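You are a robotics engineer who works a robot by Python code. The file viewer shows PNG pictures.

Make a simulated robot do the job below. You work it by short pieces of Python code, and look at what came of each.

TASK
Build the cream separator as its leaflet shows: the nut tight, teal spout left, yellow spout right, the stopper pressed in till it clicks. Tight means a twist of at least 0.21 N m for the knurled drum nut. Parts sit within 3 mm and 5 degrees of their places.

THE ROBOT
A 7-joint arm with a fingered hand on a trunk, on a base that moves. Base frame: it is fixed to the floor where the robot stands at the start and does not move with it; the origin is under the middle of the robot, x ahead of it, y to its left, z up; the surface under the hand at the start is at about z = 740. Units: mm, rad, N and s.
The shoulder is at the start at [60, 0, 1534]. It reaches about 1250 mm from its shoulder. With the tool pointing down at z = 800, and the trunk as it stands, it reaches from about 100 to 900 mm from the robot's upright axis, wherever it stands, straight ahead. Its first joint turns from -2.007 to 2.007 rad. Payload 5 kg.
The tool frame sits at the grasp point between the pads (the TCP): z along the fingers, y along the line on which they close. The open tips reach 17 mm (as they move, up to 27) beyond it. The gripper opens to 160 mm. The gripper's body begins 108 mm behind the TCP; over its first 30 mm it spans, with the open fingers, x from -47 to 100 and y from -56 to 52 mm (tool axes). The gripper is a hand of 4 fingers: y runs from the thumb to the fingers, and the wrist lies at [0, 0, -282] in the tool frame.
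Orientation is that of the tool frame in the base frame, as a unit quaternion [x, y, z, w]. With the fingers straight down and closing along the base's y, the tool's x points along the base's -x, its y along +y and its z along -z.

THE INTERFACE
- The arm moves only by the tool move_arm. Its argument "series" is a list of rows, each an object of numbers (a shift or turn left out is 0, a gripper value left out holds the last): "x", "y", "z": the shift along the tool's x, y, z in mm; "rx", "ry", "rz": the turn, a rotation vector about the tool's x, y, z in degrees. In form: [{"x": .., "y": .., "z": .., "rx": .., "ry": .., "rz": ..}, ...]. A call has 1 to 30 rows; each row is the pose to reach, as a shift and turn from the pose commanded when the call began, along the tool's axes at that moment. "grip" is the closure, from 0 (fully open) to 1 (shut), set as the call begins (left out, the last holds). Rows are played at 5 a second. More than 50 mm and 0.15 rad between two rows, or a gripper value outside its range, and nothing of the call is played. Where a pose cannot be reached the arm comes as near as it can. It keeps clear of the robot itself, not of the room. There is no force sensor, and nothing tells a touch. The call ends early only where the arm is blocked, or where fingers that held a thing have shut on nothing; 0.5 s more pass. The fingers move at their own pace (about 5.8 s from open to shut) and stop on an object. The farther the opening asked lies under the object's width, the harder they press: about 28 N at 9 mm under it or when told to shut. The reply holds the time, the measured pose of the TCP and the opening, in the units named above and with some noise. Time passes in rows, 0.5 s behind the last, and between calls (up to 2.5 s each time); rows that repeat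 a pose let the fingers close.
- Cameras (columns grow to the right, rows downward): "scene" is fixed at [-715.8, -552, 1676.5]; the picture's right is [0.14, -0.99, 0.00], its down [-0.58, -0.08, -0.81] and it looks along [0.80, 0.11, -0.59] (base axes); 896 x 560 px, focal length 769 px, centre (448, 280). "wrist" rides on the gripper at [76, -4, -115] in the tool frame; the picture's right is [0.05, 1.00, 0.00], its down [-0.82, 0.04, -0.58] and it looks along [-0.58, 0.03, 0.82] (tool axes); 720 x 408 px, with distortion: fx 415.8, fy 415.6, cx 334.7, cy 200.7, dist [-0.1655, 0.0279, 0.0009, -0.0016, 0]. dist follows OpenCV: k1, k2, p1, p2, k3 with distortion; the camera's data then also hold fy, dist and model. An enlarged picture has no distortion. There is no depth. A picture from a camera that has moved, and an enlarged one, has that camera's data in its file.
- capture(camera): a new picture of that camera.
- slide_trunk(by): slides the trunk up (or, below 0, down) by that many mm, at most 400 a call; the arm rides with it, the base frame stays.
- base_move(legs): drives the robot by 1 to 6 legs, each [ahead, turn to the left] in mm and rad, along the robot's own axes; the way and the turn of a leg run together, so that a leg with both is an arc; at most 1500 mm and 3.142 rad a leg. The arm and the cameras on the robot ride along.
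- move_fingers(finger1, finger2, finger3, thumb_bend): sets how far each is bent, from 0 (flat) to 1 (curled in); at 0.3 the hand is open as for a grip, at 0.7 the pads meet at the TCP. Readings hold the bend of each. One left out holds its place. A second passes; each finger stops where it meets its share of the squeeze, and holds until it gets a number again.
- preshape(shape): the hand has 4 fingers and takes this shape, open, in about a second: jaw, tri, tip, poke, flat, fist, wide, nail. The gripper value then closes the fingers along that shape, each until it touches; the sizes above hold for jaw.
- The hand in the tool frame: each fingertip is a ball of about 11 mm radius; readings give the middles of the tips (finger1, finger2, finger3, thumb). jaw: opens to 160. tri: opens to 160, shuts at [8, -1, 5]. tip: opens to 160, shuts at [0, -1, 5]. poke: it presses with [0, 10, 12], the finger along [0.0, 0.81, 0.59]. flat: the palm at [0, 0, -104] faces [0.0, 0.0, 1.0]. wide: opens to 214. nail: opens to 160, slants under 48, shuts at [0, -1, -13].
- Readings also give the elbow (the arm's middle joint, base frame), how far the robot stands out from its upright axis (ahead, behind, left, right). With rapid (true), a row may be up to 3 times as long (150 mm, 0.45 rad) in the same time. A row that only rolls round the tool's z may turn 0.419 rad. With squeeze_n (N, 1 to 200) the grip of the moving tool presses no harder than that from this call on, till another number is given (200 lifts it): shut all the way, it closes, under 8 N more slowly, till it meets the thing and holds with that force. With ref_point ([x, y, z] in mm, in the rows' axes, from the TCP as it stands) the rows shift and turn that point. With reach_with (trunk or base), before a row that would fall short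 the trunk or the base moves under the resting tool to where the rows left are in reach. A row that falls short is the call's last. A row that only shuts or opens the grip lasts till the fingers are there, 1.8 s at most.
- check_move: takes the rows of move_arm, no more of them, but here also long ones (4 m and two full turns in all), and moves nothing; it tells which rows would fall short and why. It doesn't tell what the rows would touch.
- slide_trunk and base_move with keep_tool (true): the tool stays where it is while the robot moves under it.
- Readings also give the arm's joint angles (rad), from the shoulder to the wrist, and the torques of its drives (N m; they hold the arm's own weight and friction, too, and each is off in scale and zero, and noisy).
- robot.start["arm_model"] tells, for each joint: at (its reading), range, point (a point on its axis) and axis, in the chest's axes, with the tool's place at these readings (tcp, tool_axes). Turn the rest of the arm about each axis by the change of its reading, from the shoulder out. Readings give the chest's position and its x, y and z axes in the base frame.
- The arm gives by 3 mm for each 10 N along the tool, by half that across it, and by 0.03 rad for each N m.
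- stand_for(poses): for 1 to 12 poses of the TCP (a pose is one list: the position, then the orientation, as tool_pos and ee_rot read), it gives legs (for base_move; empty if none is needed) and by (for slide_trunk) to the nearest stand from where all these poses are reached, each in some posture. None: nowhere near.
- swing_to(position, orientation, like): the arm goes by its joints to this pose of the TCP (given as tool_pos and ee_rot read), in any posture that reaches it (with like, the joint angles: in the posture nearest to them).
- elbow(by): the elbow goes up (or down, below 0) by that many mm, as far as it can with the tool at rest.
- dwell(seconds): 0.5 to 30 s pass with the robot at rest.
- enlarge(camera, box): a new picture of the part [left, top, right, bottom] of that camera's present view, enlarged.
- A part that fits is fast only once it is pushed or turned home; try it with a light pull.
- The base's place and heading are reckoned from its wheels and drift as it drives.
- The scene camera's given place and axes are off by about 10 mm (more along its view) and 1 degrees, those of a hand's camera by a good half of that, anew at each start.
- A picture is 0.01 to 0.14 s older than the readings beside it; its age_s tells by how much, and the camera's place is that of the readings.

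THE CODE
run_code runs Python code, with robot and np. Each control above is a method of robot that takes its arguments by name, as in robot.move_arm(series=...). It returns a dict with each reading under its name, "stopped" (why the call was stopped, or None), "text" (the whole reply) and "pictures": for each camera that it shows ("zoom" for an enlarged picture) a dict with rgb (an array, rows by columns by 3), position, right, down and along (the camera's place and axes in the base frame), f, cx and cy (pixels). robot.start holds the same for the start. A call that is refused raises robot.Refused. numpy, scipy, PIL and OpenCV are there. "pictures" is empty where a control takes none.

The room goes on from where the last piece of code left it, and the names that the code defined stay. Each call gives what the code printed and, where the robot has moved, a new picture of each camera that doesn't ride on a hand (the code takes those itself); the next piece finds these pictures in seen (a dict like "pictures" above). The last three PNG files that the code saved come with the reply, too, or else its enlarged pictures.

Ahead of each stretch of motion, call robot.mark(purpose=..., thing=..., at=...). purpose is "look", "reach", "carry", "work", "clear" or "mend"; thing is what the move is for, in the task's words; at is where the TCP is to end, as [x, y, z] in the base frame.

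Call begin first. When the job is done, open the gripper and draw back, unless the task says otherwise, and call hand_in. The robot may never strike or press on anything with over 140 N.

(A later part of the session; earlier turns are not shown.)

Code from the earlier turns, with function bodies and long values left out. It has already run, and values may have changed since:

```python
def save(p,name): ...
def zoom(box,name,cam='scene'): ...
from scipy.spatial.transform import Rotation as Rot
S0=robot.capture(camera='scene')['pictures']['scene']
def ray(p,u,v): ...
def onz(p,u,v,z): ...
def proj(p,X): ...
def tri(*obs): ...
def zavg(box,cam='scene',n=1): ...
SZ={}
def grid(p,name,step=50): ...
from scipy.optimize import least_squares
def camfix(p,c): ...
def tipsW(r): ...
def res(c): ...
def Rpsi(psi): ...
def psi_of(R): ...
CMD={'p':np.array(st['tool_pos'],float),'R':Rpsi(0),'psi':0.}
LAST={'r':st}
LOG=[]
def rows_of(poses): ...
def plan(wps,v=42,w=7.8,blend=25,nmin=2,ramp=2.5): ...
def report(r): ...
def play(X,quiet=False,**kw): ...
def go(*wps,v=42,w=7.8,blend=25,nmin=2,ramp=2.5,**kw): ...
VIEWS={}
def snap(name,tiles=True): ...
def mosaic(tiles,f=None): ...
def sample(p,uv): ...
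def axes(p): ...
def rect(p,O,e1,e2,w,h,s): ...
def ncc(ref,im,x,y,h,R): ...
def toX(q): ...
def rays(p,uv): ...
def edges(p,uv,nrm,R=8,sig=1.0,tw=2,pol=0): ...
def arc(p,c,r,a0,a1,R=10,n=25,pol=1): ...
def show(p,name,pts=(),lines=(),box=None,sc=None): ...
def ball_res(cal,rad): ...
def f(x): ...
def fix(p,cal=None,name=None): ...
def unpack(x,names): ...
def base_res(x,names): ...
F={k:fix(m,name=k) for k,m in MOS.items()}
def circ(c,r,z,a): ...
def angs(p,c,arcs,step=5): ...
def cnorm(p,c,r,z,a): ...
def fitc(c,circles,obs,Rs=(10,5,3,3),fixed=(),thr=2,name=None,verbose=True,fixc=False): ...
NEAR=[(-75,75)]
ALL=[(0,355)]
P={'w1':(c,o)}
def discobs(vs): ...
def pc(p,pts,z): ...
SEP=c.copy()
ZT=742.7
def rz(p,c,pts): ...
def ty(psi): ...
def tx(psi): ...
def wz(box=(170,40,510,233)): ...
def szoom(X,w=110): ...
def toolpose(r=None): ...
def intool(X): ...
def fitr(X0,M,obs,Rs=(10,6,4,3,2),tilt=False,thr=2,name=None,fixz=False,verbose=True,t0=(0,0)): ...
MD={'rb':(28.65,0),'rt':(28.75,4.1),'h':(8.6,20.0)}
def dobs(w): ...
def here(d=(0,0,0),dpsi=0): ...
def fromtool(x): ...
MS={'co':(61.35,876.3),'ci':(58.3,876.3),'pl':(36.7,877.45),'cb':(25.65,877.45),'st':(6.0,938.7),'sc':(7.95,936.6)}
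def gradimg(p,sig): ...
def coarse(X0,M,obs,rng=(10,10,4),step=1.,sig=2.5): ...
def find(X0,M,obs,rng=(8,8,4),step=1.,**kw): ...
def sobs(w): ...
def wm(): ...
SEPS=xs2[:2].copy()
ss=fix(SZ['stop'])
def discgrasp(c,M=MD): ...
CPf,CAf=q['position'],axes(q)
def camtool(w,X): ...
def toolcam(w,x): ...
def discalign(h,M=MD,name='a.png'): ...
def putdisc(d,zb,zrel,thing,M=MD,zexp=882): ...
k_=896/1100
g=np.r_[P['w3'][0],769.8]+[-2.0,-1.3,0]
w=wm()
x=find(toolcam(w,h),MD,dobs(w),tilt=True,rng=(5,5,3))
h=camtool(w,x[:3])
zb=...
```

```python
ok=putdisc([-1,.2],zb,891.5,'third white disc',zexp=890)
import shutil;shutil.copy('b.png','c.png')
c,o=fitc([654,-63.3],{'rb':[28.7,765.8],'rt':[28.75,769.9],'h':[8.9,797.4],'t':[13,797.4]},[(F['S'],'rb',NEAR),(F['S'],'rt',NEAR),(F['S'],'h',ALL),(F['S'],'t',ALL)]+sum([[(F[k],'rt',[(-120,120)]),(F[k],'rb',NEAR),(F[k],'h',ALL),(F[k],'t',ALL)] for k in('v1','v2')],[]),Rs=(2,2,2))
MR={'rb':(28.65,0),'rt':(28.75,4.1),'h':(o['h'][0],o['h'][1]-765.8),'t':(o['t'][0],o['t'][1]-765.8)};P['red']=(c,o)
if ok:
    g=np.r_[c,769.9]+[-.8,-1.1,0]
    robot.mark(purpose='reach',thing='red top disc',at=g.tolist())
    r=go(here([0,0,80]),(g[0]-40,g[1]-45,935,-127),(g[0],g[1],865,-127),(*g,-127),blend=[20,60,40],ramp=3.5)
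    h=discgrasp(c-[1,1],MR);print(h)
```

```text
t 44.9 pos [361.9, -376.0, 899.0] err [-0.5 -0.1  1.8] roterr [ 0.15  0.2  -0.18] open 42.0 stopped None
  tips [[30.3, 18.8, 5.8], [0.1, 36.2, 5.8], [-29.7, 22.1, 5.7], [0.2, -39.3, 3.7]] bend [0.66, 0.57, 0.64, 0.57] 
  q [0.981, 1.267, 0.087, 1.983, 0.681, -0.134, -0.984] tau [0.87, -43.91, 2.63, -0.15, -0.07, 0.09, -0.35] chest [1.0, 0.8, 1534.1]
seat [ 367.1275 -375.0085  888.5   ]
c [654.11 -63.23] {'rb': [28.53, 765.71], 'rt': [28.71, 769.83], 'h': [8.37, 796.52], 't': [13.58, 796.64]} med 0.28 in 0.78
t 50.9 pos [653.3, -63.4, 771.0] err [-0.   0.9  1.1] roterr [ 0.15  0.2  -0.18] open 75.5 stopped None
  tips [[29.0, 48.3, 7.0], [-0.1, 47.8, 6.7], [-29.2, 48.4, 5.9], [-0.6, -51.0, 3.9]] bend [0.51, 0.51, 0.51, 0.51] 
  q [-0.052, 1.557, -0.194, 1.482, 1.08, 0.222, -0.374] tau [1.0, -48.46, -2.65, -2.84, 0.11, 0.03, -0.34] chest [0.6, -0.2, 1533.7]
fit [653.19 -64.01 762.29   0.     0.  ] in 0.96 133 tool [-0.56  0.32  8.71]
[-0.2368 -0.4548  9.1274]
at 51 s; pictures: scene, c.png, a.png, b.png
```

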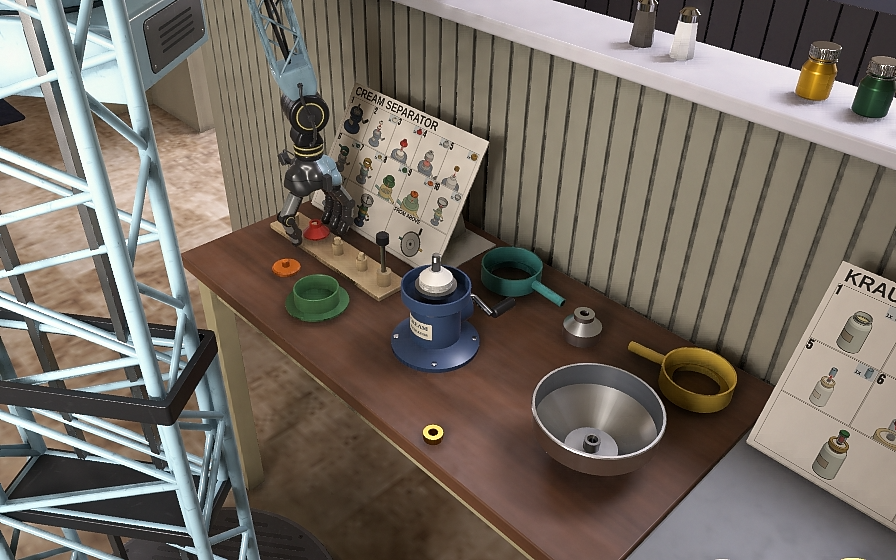

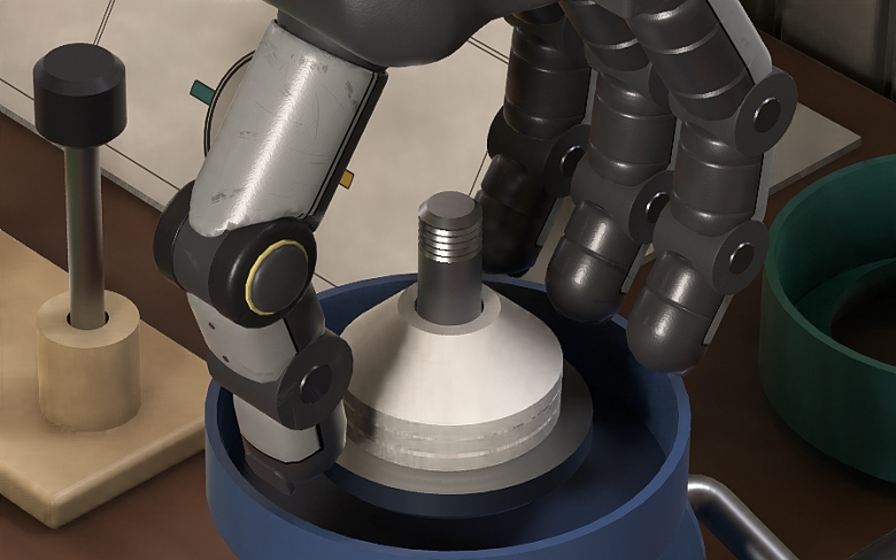

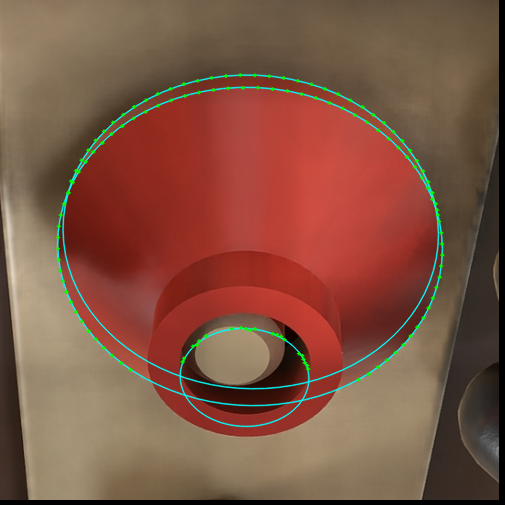

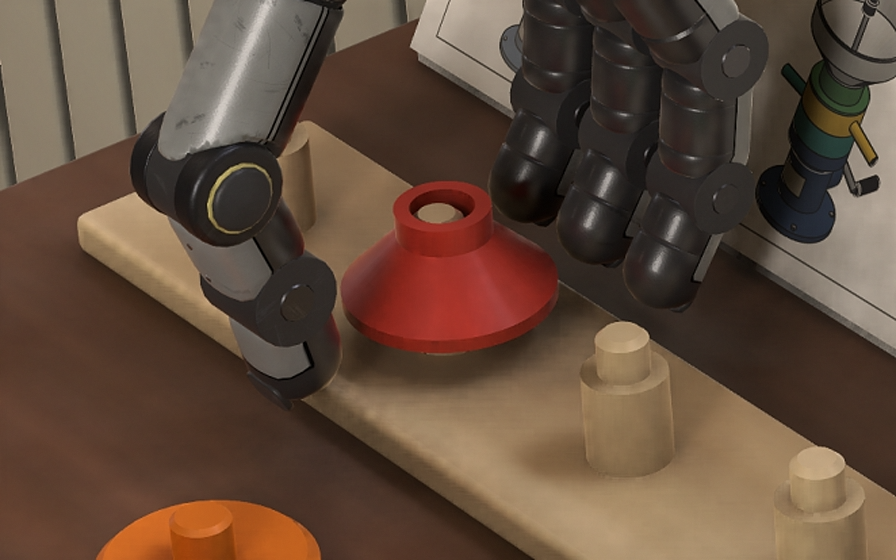

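```python
w=wm();x=toolcam(w,h)
c,o=fitc(x[:2],{'h':[8.6,x[2]+28.5],'t':[12.8,x[2]+28.5]},[(w,'h',ALL),(w,'t',ALL)],Rs=(8,5,3,2),fixc=True)
MR.update(h=(o['h'][0],o['h'][1]-x[2]),t=(o['t'][0],o['t'][1]-x[2]));print(MR)
r=play(np.array([here([.4,-.3,-.6])]*8),grip=1,squeeze_n=10)
w=wm();x=find(toolcam(w,h),MR,dobs(w),tilt=True,rng=(5,5,3));h=camtool(w,x[:3]);print(h);show(w,'c.png')
if abs(x[3:]).max()<3:
    robot.mark(purpose='carry',thing='red top disc',at=[362,-377,904])
    t=np.array([360.4,-377.4,0])-CMD['R'].apply(h-[1.7,-.1,0])
    r=go(here([0,0,150]),(t[0]+10,t[1]+10,995,-127),(t[0],t[1],950,-127),blend=[80,30],ramp=5)
    d,zb=discalign(h,MR)
```

```text
c [653.16 -64.02] {'h': [8.67, 790.24], 't': [12.91, 790.22]} med 0.05 in 1.0
{'rb': (28.65, 0), 'rt': (28.75, 4.1), 'h': (np.float64(8.672457195903245), np.float64(27.931176337595275)), 't': (np.float64(12.909844912374012), np.float64(27.905304919700143))}
t: 52.8
tool_pos: [654.2, -64.9, 769.7]
ee_rot: [0.895, 0.446, 0.0, -0.001]
opening: 45.1
shape: jaw
bend: [0.6, 0.6, 0.58, 0.59]
fingertips: [[30.4, 31.2, 4.8], [0.4, 32.1, 6.3], [-29.2, 34.7, 6.4], [0.2, -31.5, 2.9]]
joint angles: [-0.051, 1.559, -0.192, 1.48, 1.079, 0.22, -0.377]
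joint torques: [1.16, -48.03, -3.88, -2.75, -0.22, 0.35, -0.29]
elbow: [560.6, 17.4, 1497.5]
joints allow a turn about the tool's z of: [3.491, -4.538]
trunk travel left (down, up): [-889.0, 101.0]
robot x, y, heading: [-3.2, 0.2, -0.002]
stands out: [743.0, 310.0, 350.0, 350.0]
chest position: [0.6, -0.2, 1533.7]
chest axes: [[1.0, 0.0, -0.0001], [0.0, 1.0, 0.0], [0.0001, 0.0, 1.0]]
stopped in row 3: the held thing left the tool; the commanded pose is now the measured one
t 52.8 pos [654.2, -64.9, 769.7] err [ 0.5 -0.3  0.4] roterr [ 0.1   0.05 -0.02] open 45.1 stopped stopped in row 3: the held thing left the tool; the commanded pose is now the measured one
  tips [[30.4, 31.2, 4.8], [0.4, 32.1, 6.3], [-29.2, 34.7, 6.4], [0.2, -31.5, 2.9]] bend [0.6, 0.6, 0.58, 0.59] 
  q [-0.051, 1.559, -0.192, 1.48, 1.079, 0.22, -0.377] tau [1.16, -48.03, -3.88, -2.75, -0.22, 0.35, -0.29] chest [0.6, -0.2, 1533.7]
fit [658.43 -69.48 759.73  -1.22  -0.9 ] in 0.78 54 tool [-1.12  6.15  9.96]
[-1.9899  4.998   9.624 ]
t 57.0 pos [359.8, -374.1, 951.8] err [ 1.3 -2.7  1.8] roterr [ 0.1   0.05 -0.18] open 9.2 stopped None
  tips [[29.8, 11.3, 4.8], [-0.5, 14.1, 6.1], [-31.3, 12.8, 6.0], [-0.7, -14.2, 1.6]] bend [0.7, 0.68, 0.69, 0.68] 
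  q [0.953, 1.157, 0.061, 2.068, 0.602, -0.099, -0.883] tau [1.86, -41.08, 1.72, 1.49, -0.04, 0.36, -0.37] chest [0.5, -0.4, 1534.1]
fit [ 361.17 -376.79   -0.46    0.      0.  ] in 0.99 116 tool [ -2.16   4.42 952.25]
fit [ 360.6  -382.85  941.13   -5.01    3.29] in 0.79 53 tool [-6.5   5.95 10.65]
in hand [-6.871   6.603  11.8193] needed shift: wrist [0.5681 6.0671] scene [0.6211 5.9425] disc bottom 941.5913024529812
at 57 s; pictures: scene, c.png, a.png, b.png
```

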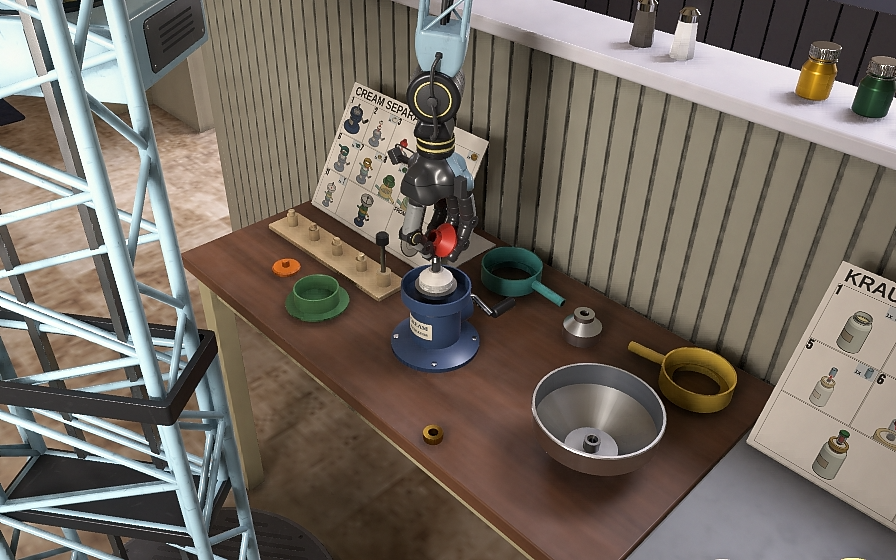

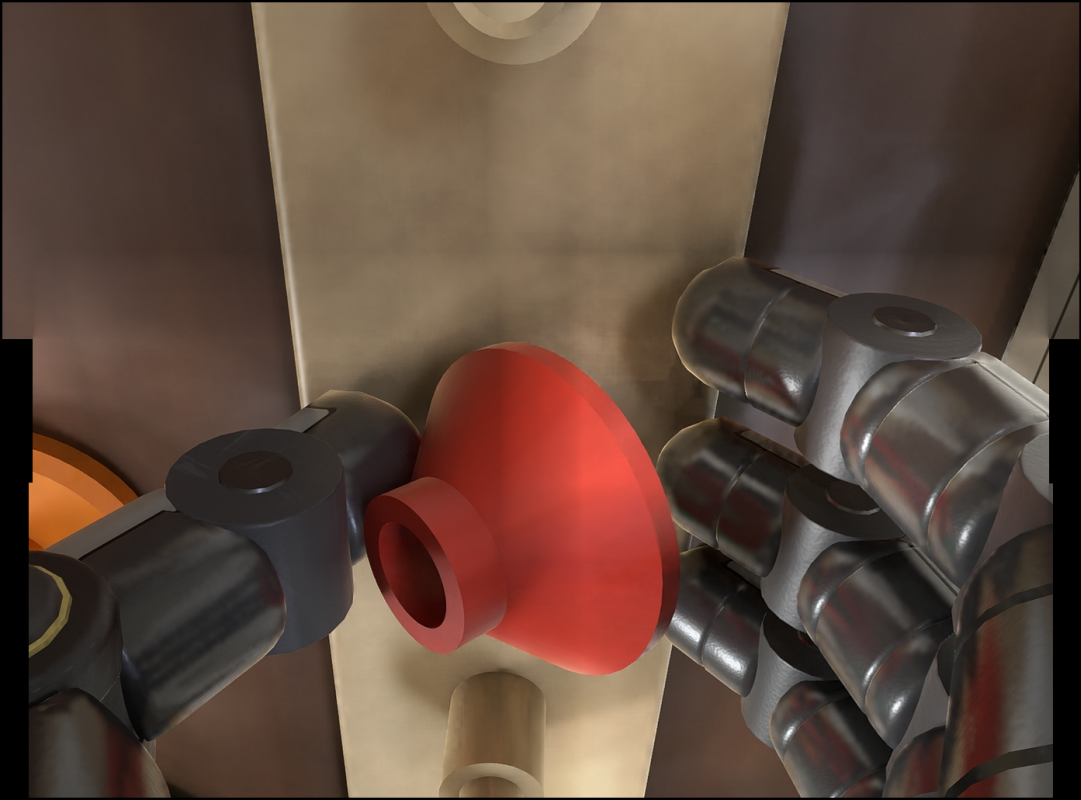

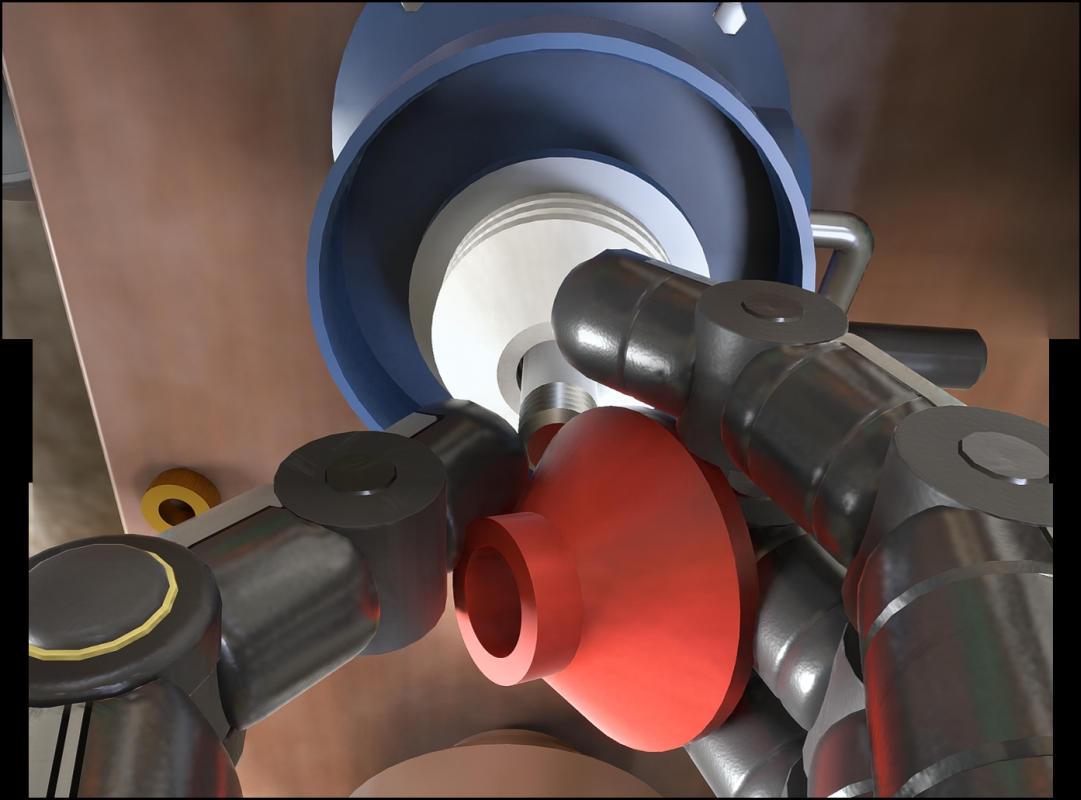

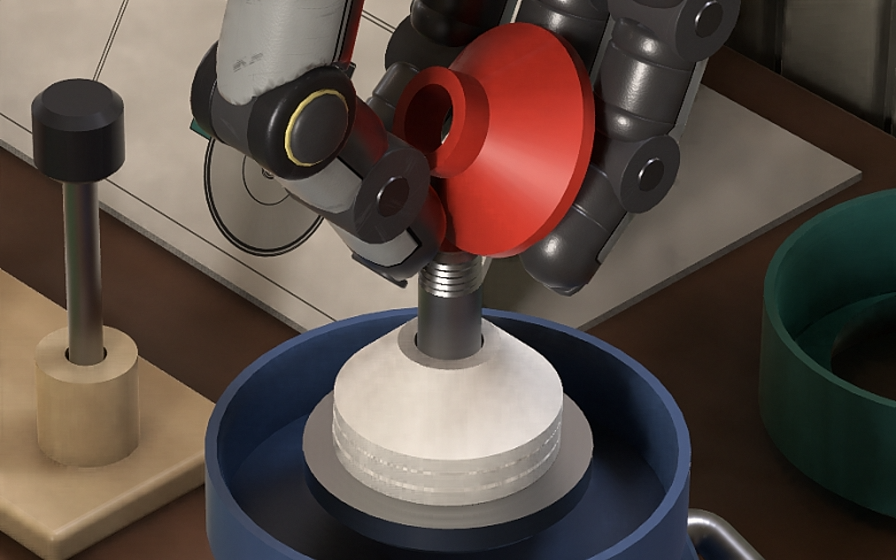

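```python
w=wm();sc_=szoom(np.r_[SEP,925],130)
kk=w['rgb'].shape[0]/800
def dpts(x,k,a=np.linspace(0,2*np.pi,600)):
    ax=np.array([np.sin(x[4])*np.cos(x[3]),-np.cos(x[4])*np.cos(x[3]),-np.sin(x[3])]);u=np.cross(ax,[1,0,0]);u/=np.linalg.norm(u);v=np.cross(ax,u)
    return x[:3]+MR[k][1]*ax+MR[k][0]*(np.outer(np.cos(a),u)+np.outer(np.sin(a),v))
def tw(w,X): return w['position']+(X-CPf)@CAf@axes(w).T
clicks={'t':[(453,597),(490,514),(537,600),(506,685)],'h':[(464,600),(487,547),(521,603),(500,657)],'rt':[(610,406),(680,440),(740,600),(705,725),(650,750)],'rb':[(757,580),(740,500),(735,690)]}
def f(x): return np.concatenate([np.linalg.norm(proj(w,tw(w,dpts(x,k)))[None]-kk*np.array(p)[:,None],axis=2).min(1) for k,p in clicks.items()])
s=least_squares(f,[-10,10,-20,.3,0],diff_step=1e-3,x_scale=[1,1,1,.02,.02]);s=least_squares(f,s.x+[0,0,0,0,.02],diff_step=1e-3,x_scale=[1,1,1,.02,.02]);print(s.x[:3],np.degrees(s.x[3:]),s.fun.round(1));XD=s.x
print('lowest',dpts(XD,'rb')[dpts(XD,'rb')[:,2].argmax()])
F['s1']=fix(mosaic(VIEWS['s1']['tiles']));F['s1']['position']=F['s1']['position']+np.r_[SEPS,0]-[360.54,-376.62,-.69]
show(F['s1'],'a.png',sc=.5)
NL=lambda X:(round(X[0]*.7986-X[1]*.6018),round(X[0]*.6018+X[1]*.7986),round(X[2]))
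Sc=fix(S0)
for z in(780,800,820): print('crank',NL(onz(Sc,492,312,z)),NL(onz(Sc,512,302,z)))
bw=fix(SZ['bowl'])
for z in (830,850,870): c,r_=pc(bw,[(141,225),(390,35),(746,285),(510,468)],z);print('bowl',c,r_,NL(np.r_[c,z]))
print('hood',NL(onz(Sc,582,335,ZT)),'nut',NL(onz(Sc,433,438,ZT)))
```

```text
[ -9.427   16.4164 -10.3319] [31.5587 13.5104] [2.1 3.4 0.7 1.3 0.3 4.5 1.  1.1 1.1 2.4 0.9 1.9 0.8 1.2 3.6 6.9]
lowest [-5.9022  1.8419 14.0809]
crank (628, -117, 780) (678, -122, 780)
crank (608, -134, 800) (658, -138, 800)
crank (589, -151, 820) (637, -155, 820)
bowl [ 161.8624 -660.9553] 101.51170942453528 (527, -430, 830)
bowl [ 141.1763 -658.2706] 99.07973819885368 (509, -441, 850)
bowl [ 120.4902 -655.586 ] 96.64776697317221 (491, -451, 870)
hood (738, -248, 743) nut (357, -246, 743)
at 57 s; pictures: a.png
```

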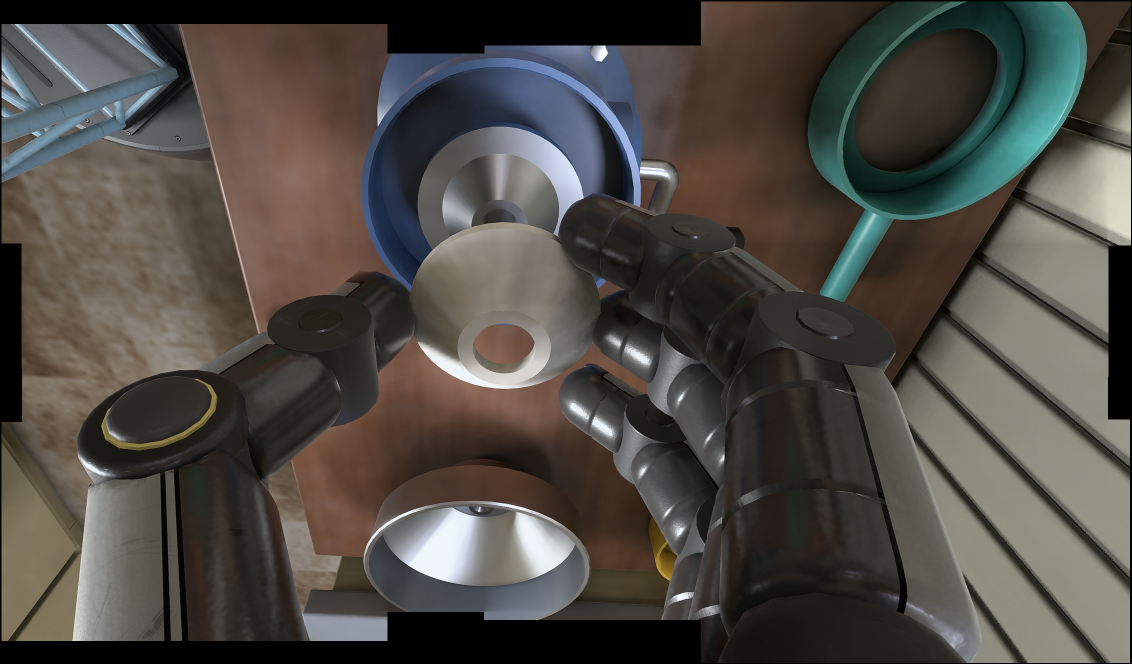

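```python
CMD['tilt']=np.zeros(2)
def pad6(q): q=np.array(q,float);return np.r_[q,np.zeros(6-len(q))]
def Rof(x): return Rpsi(x[3])*Rot.from_rotvec(np.radians([x[4],x[5],0]))
def here(d=(0,0,0),dpsi=0): return np.r_[CMD['p']+np.array(d),CMD['psi']+dpsi,CMD['tilt']]
def plan(wps,v=42,w=7.8,blend=25,nmin=2,ramp=2.5,start=None):
    P=np.array([here() if start is None else pad6(start)]+[pad6(q) for q in wps])
    def length(P):
        d=np.diff(P,axis=0); return np.r_[0,np.cumsum(np.maximum(np.maximum(np.linalg.norm(d[:,:3],axis=1),np.linalg.norm(d[:,3:],axis=1)*v/w),1e-6))]
    s=length(P); Q=[P[0]]
    for i in range(1,len(P)-1):
        b=blend[i-1] if hasattr(blend,'__len__') else blend
        l0,l1=s[i]-s[i-1],s[i+1]-s[i]
        a=P[i]+(P[i-1]-P[i])*min(b/l0,.5 if i>1 else .9); c=P[i]+(P[i+1]-P[i])*min(b/l1,.5 if i<len(P)-2 else .9)
        for t in np.linspace(0,1,15): Q.append((1-t)**2*a+2*t*(1-t)*P[i]+t*t*c)
    Q=np.array(Q+[P[-1]]); s=length(Q); n=nmin
    while True:
        k=np.arange(n)+.5; vel=np.sin(np.minimum(1,np.minimum(k,n-k)/ramp)*np.pi/2)
        if s[-1]*vel.max()/vel.sum()<=v: break
        n+=1
    u=np.cumsum(vel)/vel.sum()*s[-1]
    return np.array([np.interp(u,s,Q[:,j]) for j in range(6)]).T
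class Stop(Exception): pass
def play(X,quiet=False,**kw):
    for i in range(0,len(X),30):
        Y=[pad6(x) for x in X[i:i+30]]
        r=robot.move_arm(series=rows_of([(x[:3],Rof(x)) for x in Y]),**kw)
        CMD.update(p=Y[-1][:3].copy(),R=Rof(Y[-1]),psi=float(Y[-1][3]),tilt=Y[-1][4:].copy()); LAST['r']=r
        LOG.append((dict(CMD),{k:v for k,v in r.items() if k!='pictures'}))
        if r['stopped']: print(r['text']); raise Stop(r['stopped'])
    if not quiet: report(r)
    return r
def resync():
    p,R=toolpose();ps=psi_of(R);ps+=360*round((CMD['psi']-ps)/360);CMD.update(p=p,R=R,psi=ps,tilt=np.degrees((Rpsi(ps).inv()*R).as_rotvec()[:2]))
robot.mark(purpose='mend',thing='red top disc',at=[280,-559,766])
r=go(here([0,0,35]),(280,-559,965,-127,8),(280,-559,765.5,-127,10),blend=[15,50],v=32,ramp=4)
snap('m1');w=wm();show(w,'a.png');sc_=szoom(CMD['p'],120);save(sc_,'b.png');save(VIEWS['m1']['full'],'c.png')
```

```text
t 60.6 pos [280.4, -560.7, 766.2] err [ 0.4 -1.7  0.7] roterr [-0.06  0.12 -0.07] open 6.8 stopped None
  tips [[30.0, 7.4, 3.4], [-0.2, 12.6, 6.3], [-30.4, 11.9, 6.6], [0.1, -12.6, 2.0]] bend [0.71, 0.69, 0.7, 0.68] 
  q [0.949, 1.614, -0.278, 1.33, 0.56, 0.426, -0.85] tau [1.32, -49.75, -3.56, -3.86, -0.12, 0.38, -0.34] chest [-1.3, -0.5, 1534.9]
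at 61 s; pictures: scene, a.png, b.png, c.png
```

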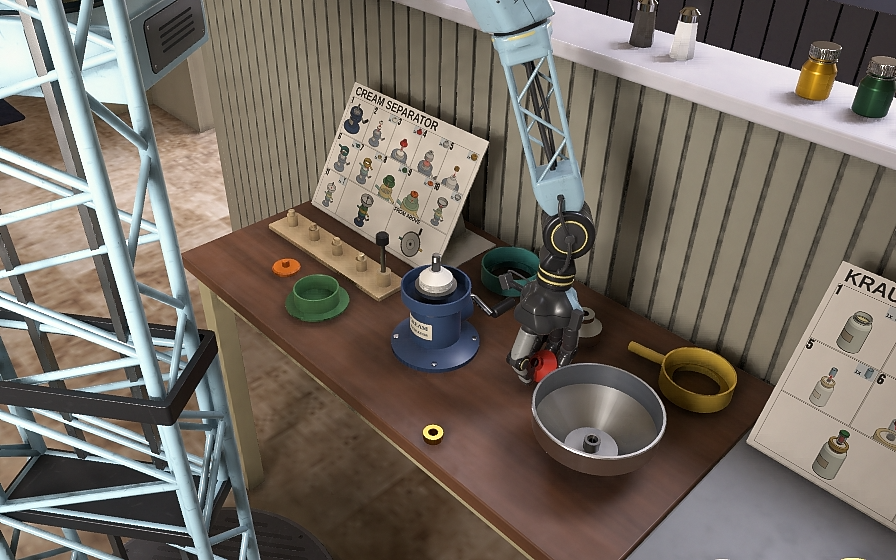

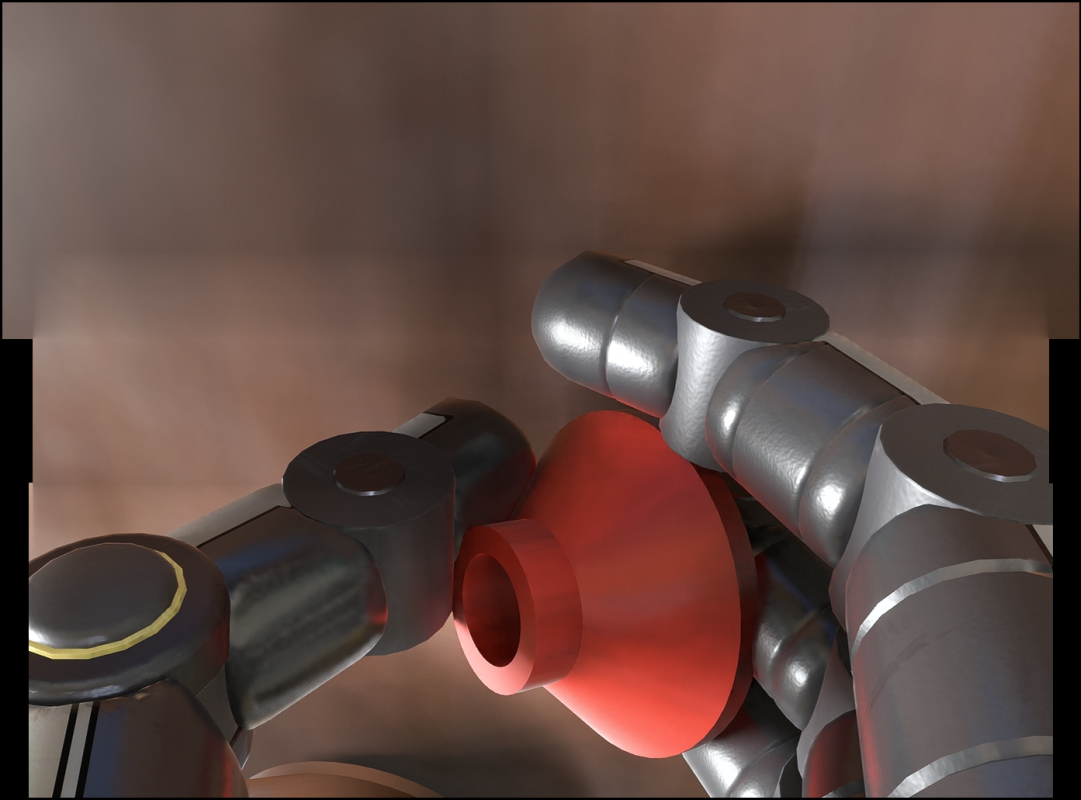

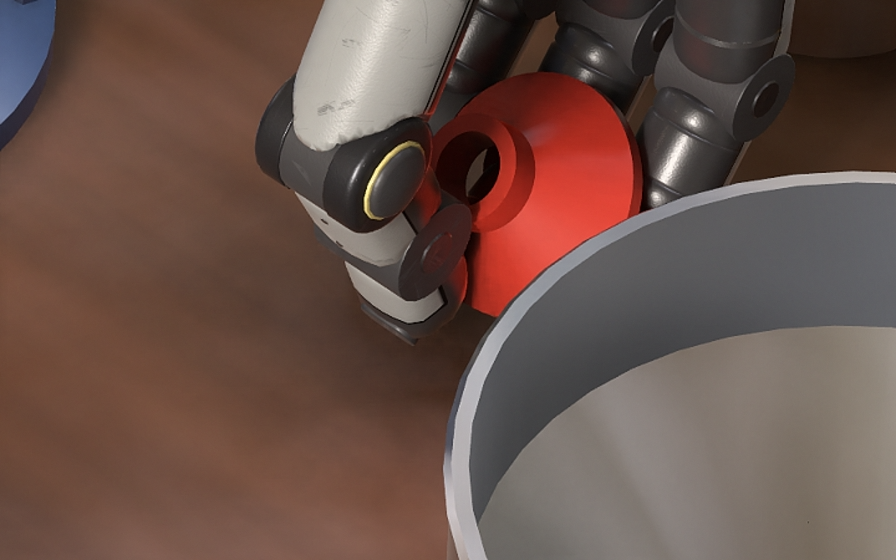

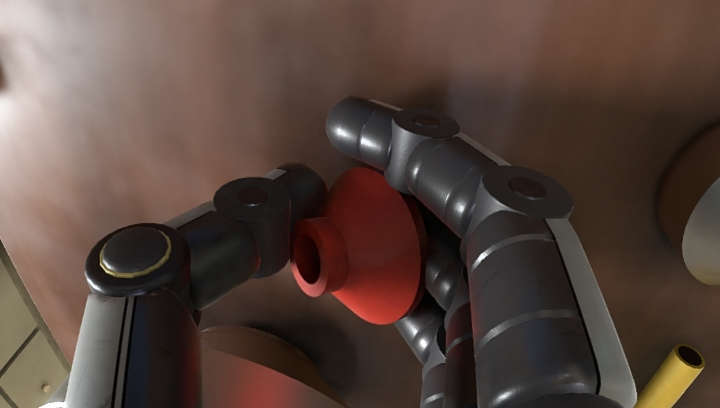

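```python
a=here();X=[]
for i in range(1,17):
    u=np.clip((i-3)/13,0,1);u=u*u*(3-2*u)
    x=a.copy();x[:3]+=ty(-127)*22*u;x[2]+=min(1,i/4);x[4]=10*(1-u);X.append(x)
r=play(np.array(X),grip=0.47)
snap('m2');w=wm();show(w,'a.png');sc_=szoom(CMD['p'],120);save(sc_,'b.png')
```

```text
t 65.9 pos [298.9, -572.7, 768.4] err [ 1.3 -0.5  1.9] roterr [ 0.21  0.1  -0.13] open 85.0 stopped None
  tips [[30.0, 52.8, 5.2], [0.7, 52.8, 5.7], [-29.7, 52.7, 5.7], [-0.2, -54.1, 4.7]] bend [0.49, 0.49, 0.49, 0.49] 
  q [1.089, 1.566, -0.11, 1.407, 0.564, 0.204, -0.998] tau [1.0, -49.34, -1.31, -4.65, -0.14, 0.15, -0.36] chest [-1.5, -0.4, 1534.9]
at 66 s; pictures: scene, a.png, b.png
```

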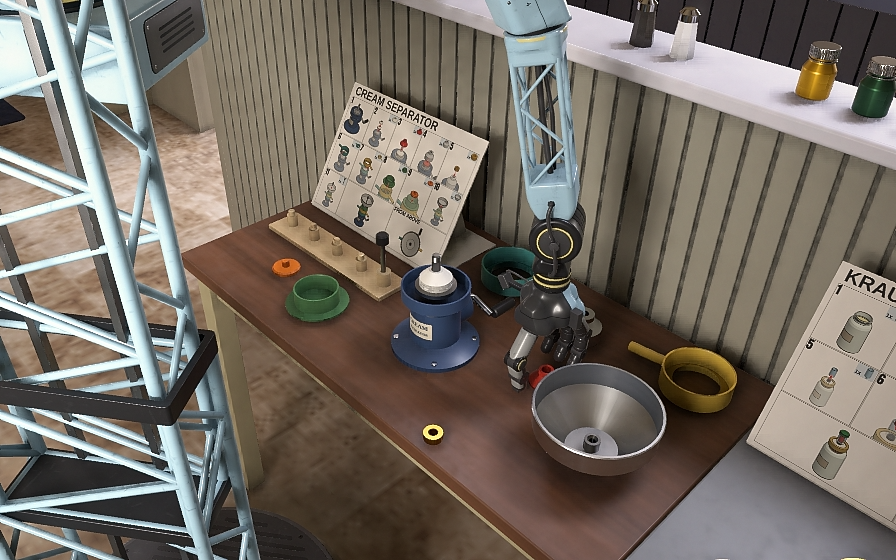

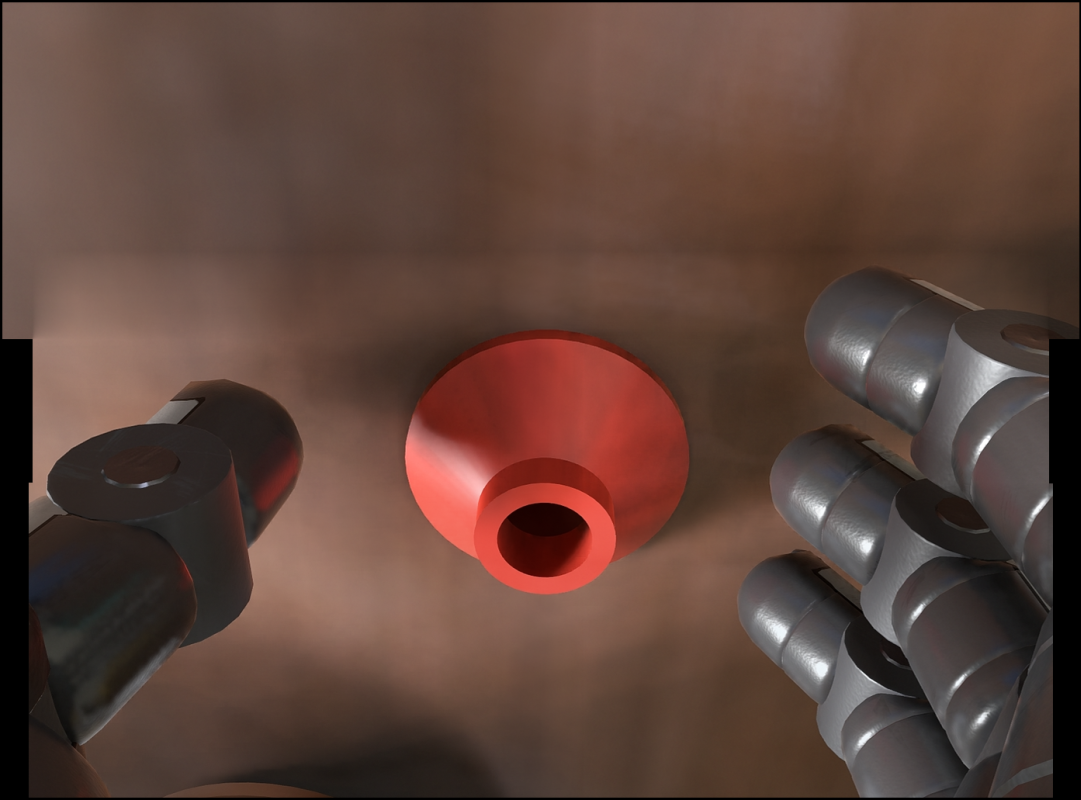

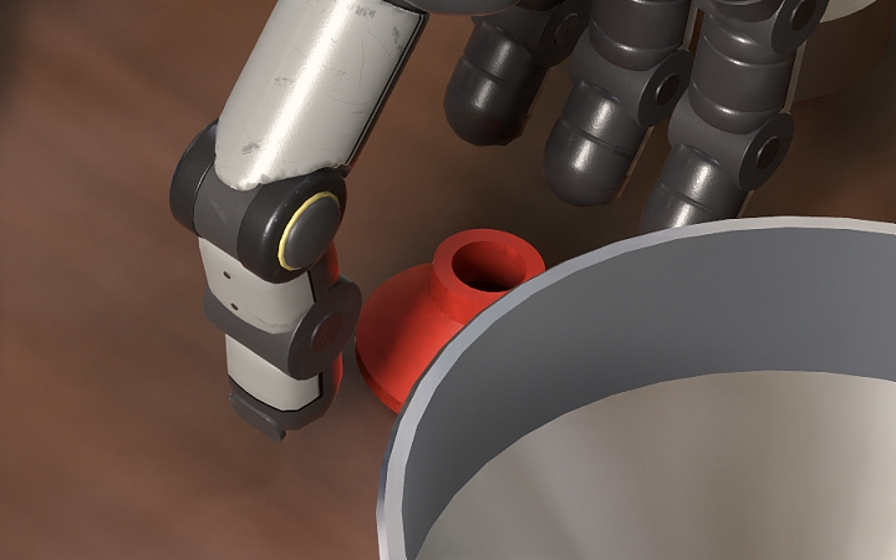

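```python
def robs(w): return [(w,'rb',NEAR),(w,'rt',[(-80,80)]),(w,'h',ALL),(w,'t',ALL)]
x=find(toolcam(w,[-12,0,28]),MR,robs(w),rng=(8,6,5));h=camtool(w,x[:3]);print(h)
t=here(CMD['R'].apply(h-[0,-1,30.6]));t[4]=-3
r=play(np.vstack([plan([t],v=4),[t]*2]),grip=0.76)
w=wm();x=find(toolcam(w,[0,-2,30.6]),MR,robs(w),rng=(5,5,4),name='a.png');h=camtool(w,x[:3]);print(h,CMD['R'].apply(h),CMD['R'].apply(r['fingertips']));show(w,'b.png')
```

```text
fit [ 291.66 -584.88  739.09    0.      0.  ] in 0.99 260 tool [-14.14   1.68  29.28]
[-12.3116   1.8167  28.3863]
t 67.7 pos [293.0, -584.4, 770.0] err [ 0.6 -0.6  1.3] roterr [ 0.16  0.3  -0.02] open 37.7 stopped None
  tips [[30.2, 31.1, 6.6], [0.2, 30.5, 6.0], [-30.0, 29.9, 7.3], [-0.4, -31.1, 3.7]] bend [0.6, 0.6, 0.6, 0.61] 
  q [1.162, 1.557, -0.051, 1.421, 0.543, 0.143, -1.054] tau [1.54, -50.23, -0.05, -4.44, 0.01, 0.16, -0.27] chest [-1.4, -0.5, 1534.9]
fit [ 292.79 -583.93  739.      0.      0.  ] in 0.99 259 tool [ 0.27 -1.89 30.94]
[ 0.5497 -2.1937 29.8573] [ -0.1708   0.817  -29.9312] [[ 43.2542   5.2201  -4.9633]
 [ 24.6961 -18.3595  -4.3955]
 [  6.0971 -42.1586  -5.7252]
 [-24.8896  18.2548  -5.3226]]
at 68 s; pictures: scene, a.png, b.png
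```

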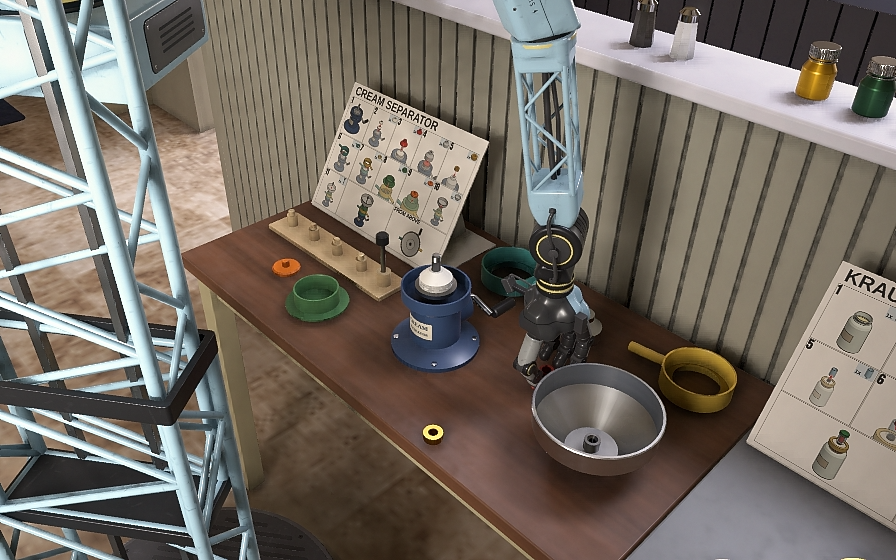

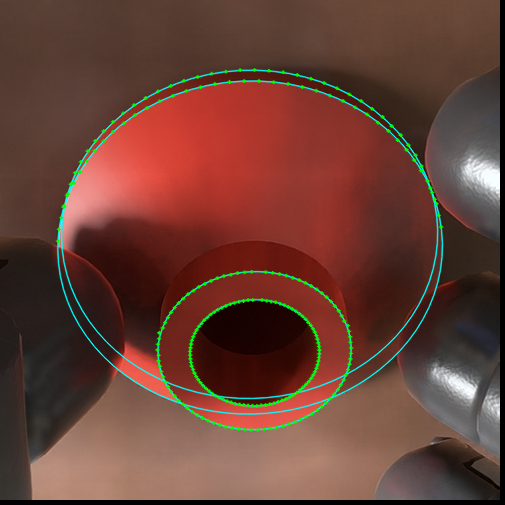

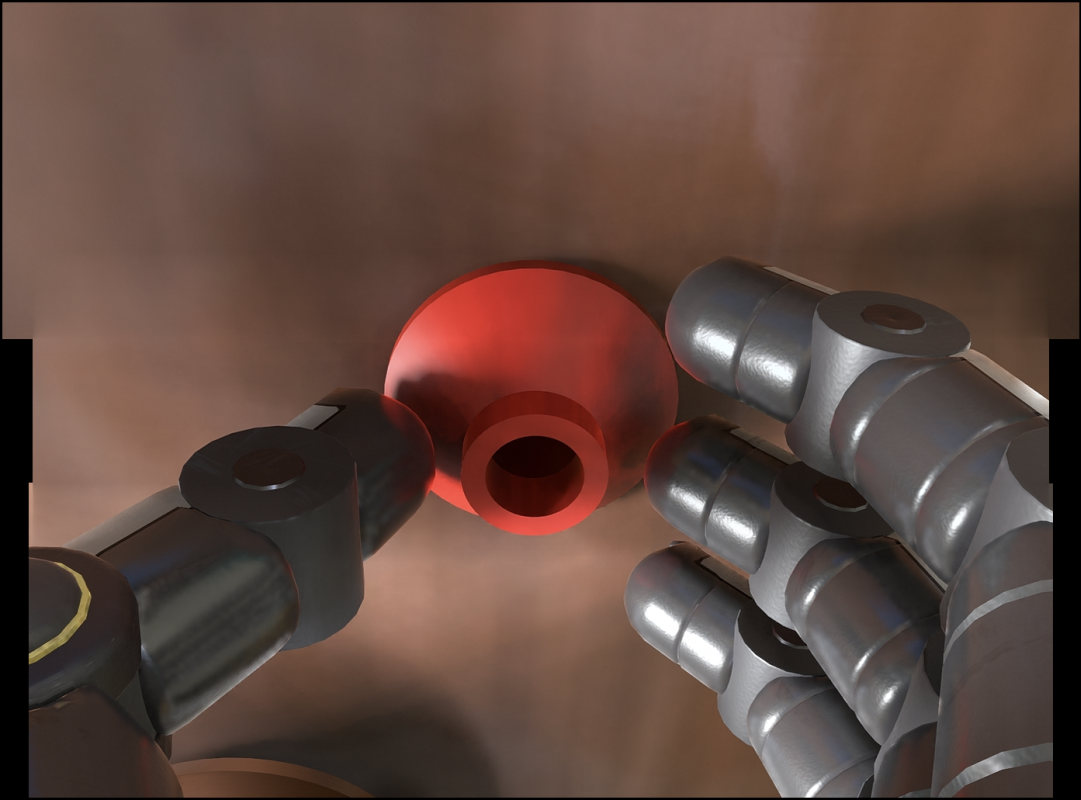

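```python
r=play(np.array([here([0,0,.3])]),grip=1,squeeze_n=7)
w=wm();x=find(toolcam(w,h),MR,robs(w),rng=(5,5,4),tilt=True,name='a.png');h=camtool(w,x[:3]);print(h);show(w,'b.png')
```

```text
t 69.7 pos [293.1, -585.5, 769.9] err [ 0.7 -1.7  0.9] roterr [ 0.16  0.3  -0.02] open 13.3 stopped None
  tips [[30.5, 7.0, 5.6], [0.6, 22.6, 7.2], [-29.3, 7.1, 5.2], [0.5, -20.3, 3.9]] bend [0.71, 0.64, 0.71, 0.65] 
  q [1.164, 1.555, -0.049, 1.422, 0.543, 0.141, -1.054] tau [0.35, -47.93, -0.08, -4.59, -0.11, 0.09, -0.3] chest [-1.3, -0.4, 1534.9]
fit [ 294.95 -585.79  739.63    0.61    0.67] in 0.98 234 tool [ 0.91  0.24 30.31]
[ 0.6192  0.6243 30.496 ]
at 70 s; pictures: scene, a.png, b.png
```

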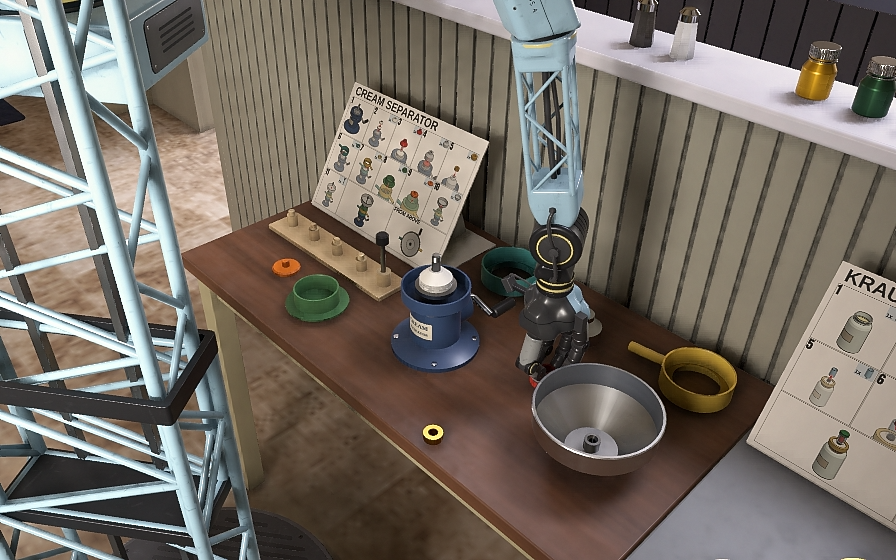

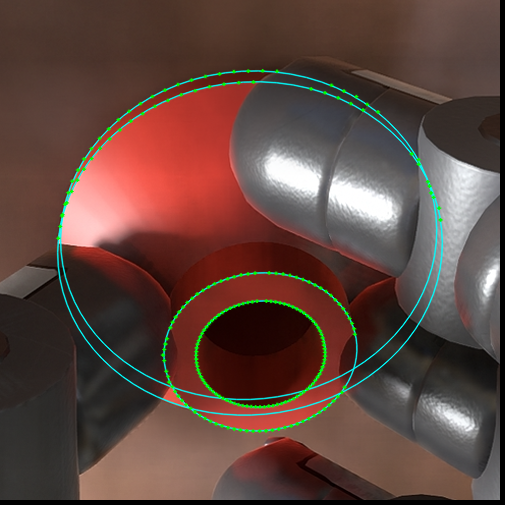

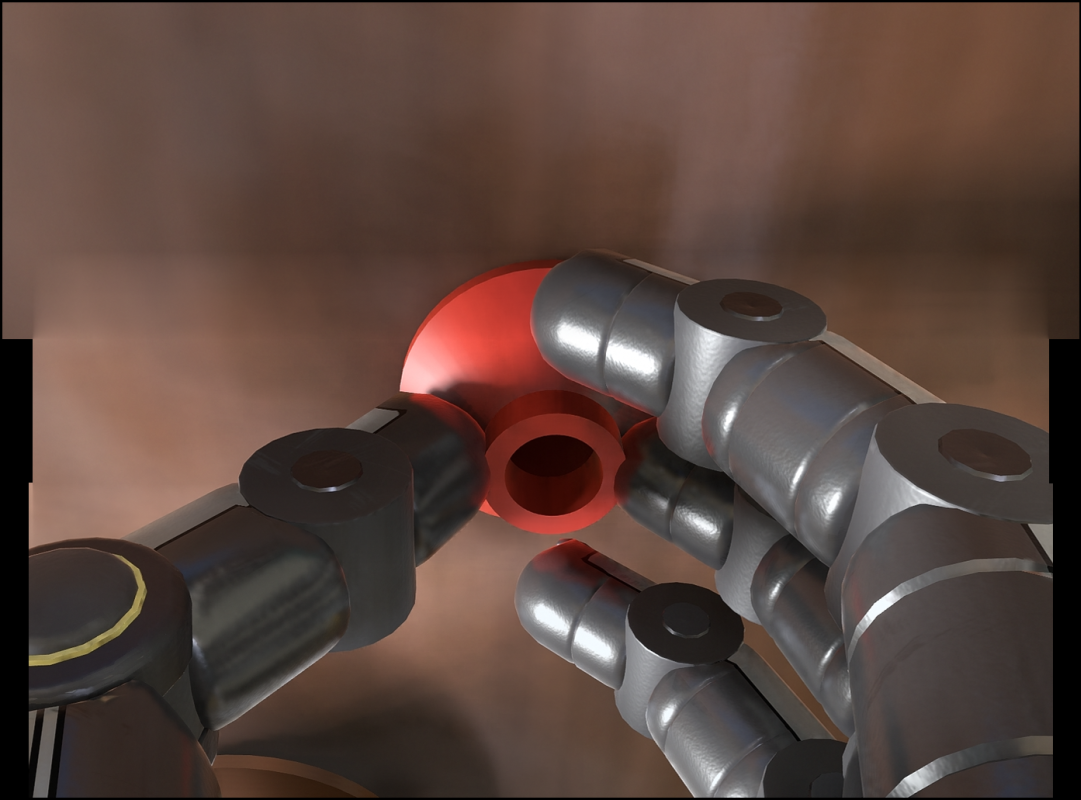

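```python
SPC=np.array([360.4,-375.6,0])
robot.mark(purpose='carry',thing='red top disc',at=[360,-376,926])
t=SPC-CMD['R'].apply(h)
r=go(here([0,0,235]),(t[0]-3,t[1]-8,1010,-127,-3),(t[0],t[1],974,-127,-3),blend=[80,30],ramp=5)
w=wm();show(w,'a.png');sc_=szoom(np.r_[SEP,925],130);save(sc_,'b.png')
def cupobs(w): return [(w,'co',[(-80,80)]),(w,'ci',[(-80,80)]),(w,'pl',[(-60,60)])]
xs=find([361,-377,-1],MS,cupobs(w),rng=(6,6,3))
x=find(toolcam(w,h),MR,robs(w),rng=(5,5,4),tilt=True);h=camtool(w,x[:3])
x2=find(x[:3]-xs[:3]+np.r_[SEPS,0],MR,[(sc_,'rb',NEAR),(sc_,'rt',NEAR)],rng=(4,4,0),fixz=True)
print(h,'wrist',xs[:2]-x[:2],'scene',SEPS-x2[:2],'bottom',x[2]-xs[2])
```

```text
t 73.2 pos [358.7, -375.0, 975.0] err [ 0.4 -0.2  1. ] roterr [ 0.16  0.3  -0.02] open 12.5 stopped None
  tips [[30.5, 7.0, 5.6], [0.4, 23.3, 5.7], [-29.3, 7.1, 5.2], [0.5, -20.3, 3.9]] bend [0.71, 0.64, 0.71, 0.66] 
  q [1.045, 1.117, 0.143, 2.126, 0.682, -0.182, -1.016] tau [1.04, -43.64, 3.36, -0.9, -0.17, 0.04, -0.37] chest [-1.2, -0.3, 1535.2]
fit [ 361.33 -376.34   -1.19    0.      0.  ] in 1.0 113 tool [  1.33 -42.48 975.27]
fit [ 360.58 -375.57  944.32    0.5     0.23] in 0.95 220 tool [ 0.7   0.41 30.73]
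fit [ 366.79 -374.17  945.51    0.      0.  ] in 0.99 70 tool [ 5.56  4.58 29.73]
[ 0.6553  0.3475 30.8059] wrist [ 0.7526 -0.7728] scene [ 0.3369 -0.8387] bottom 945.5095044270654
at 73 s; pictures: scene, a.png, b.png
```

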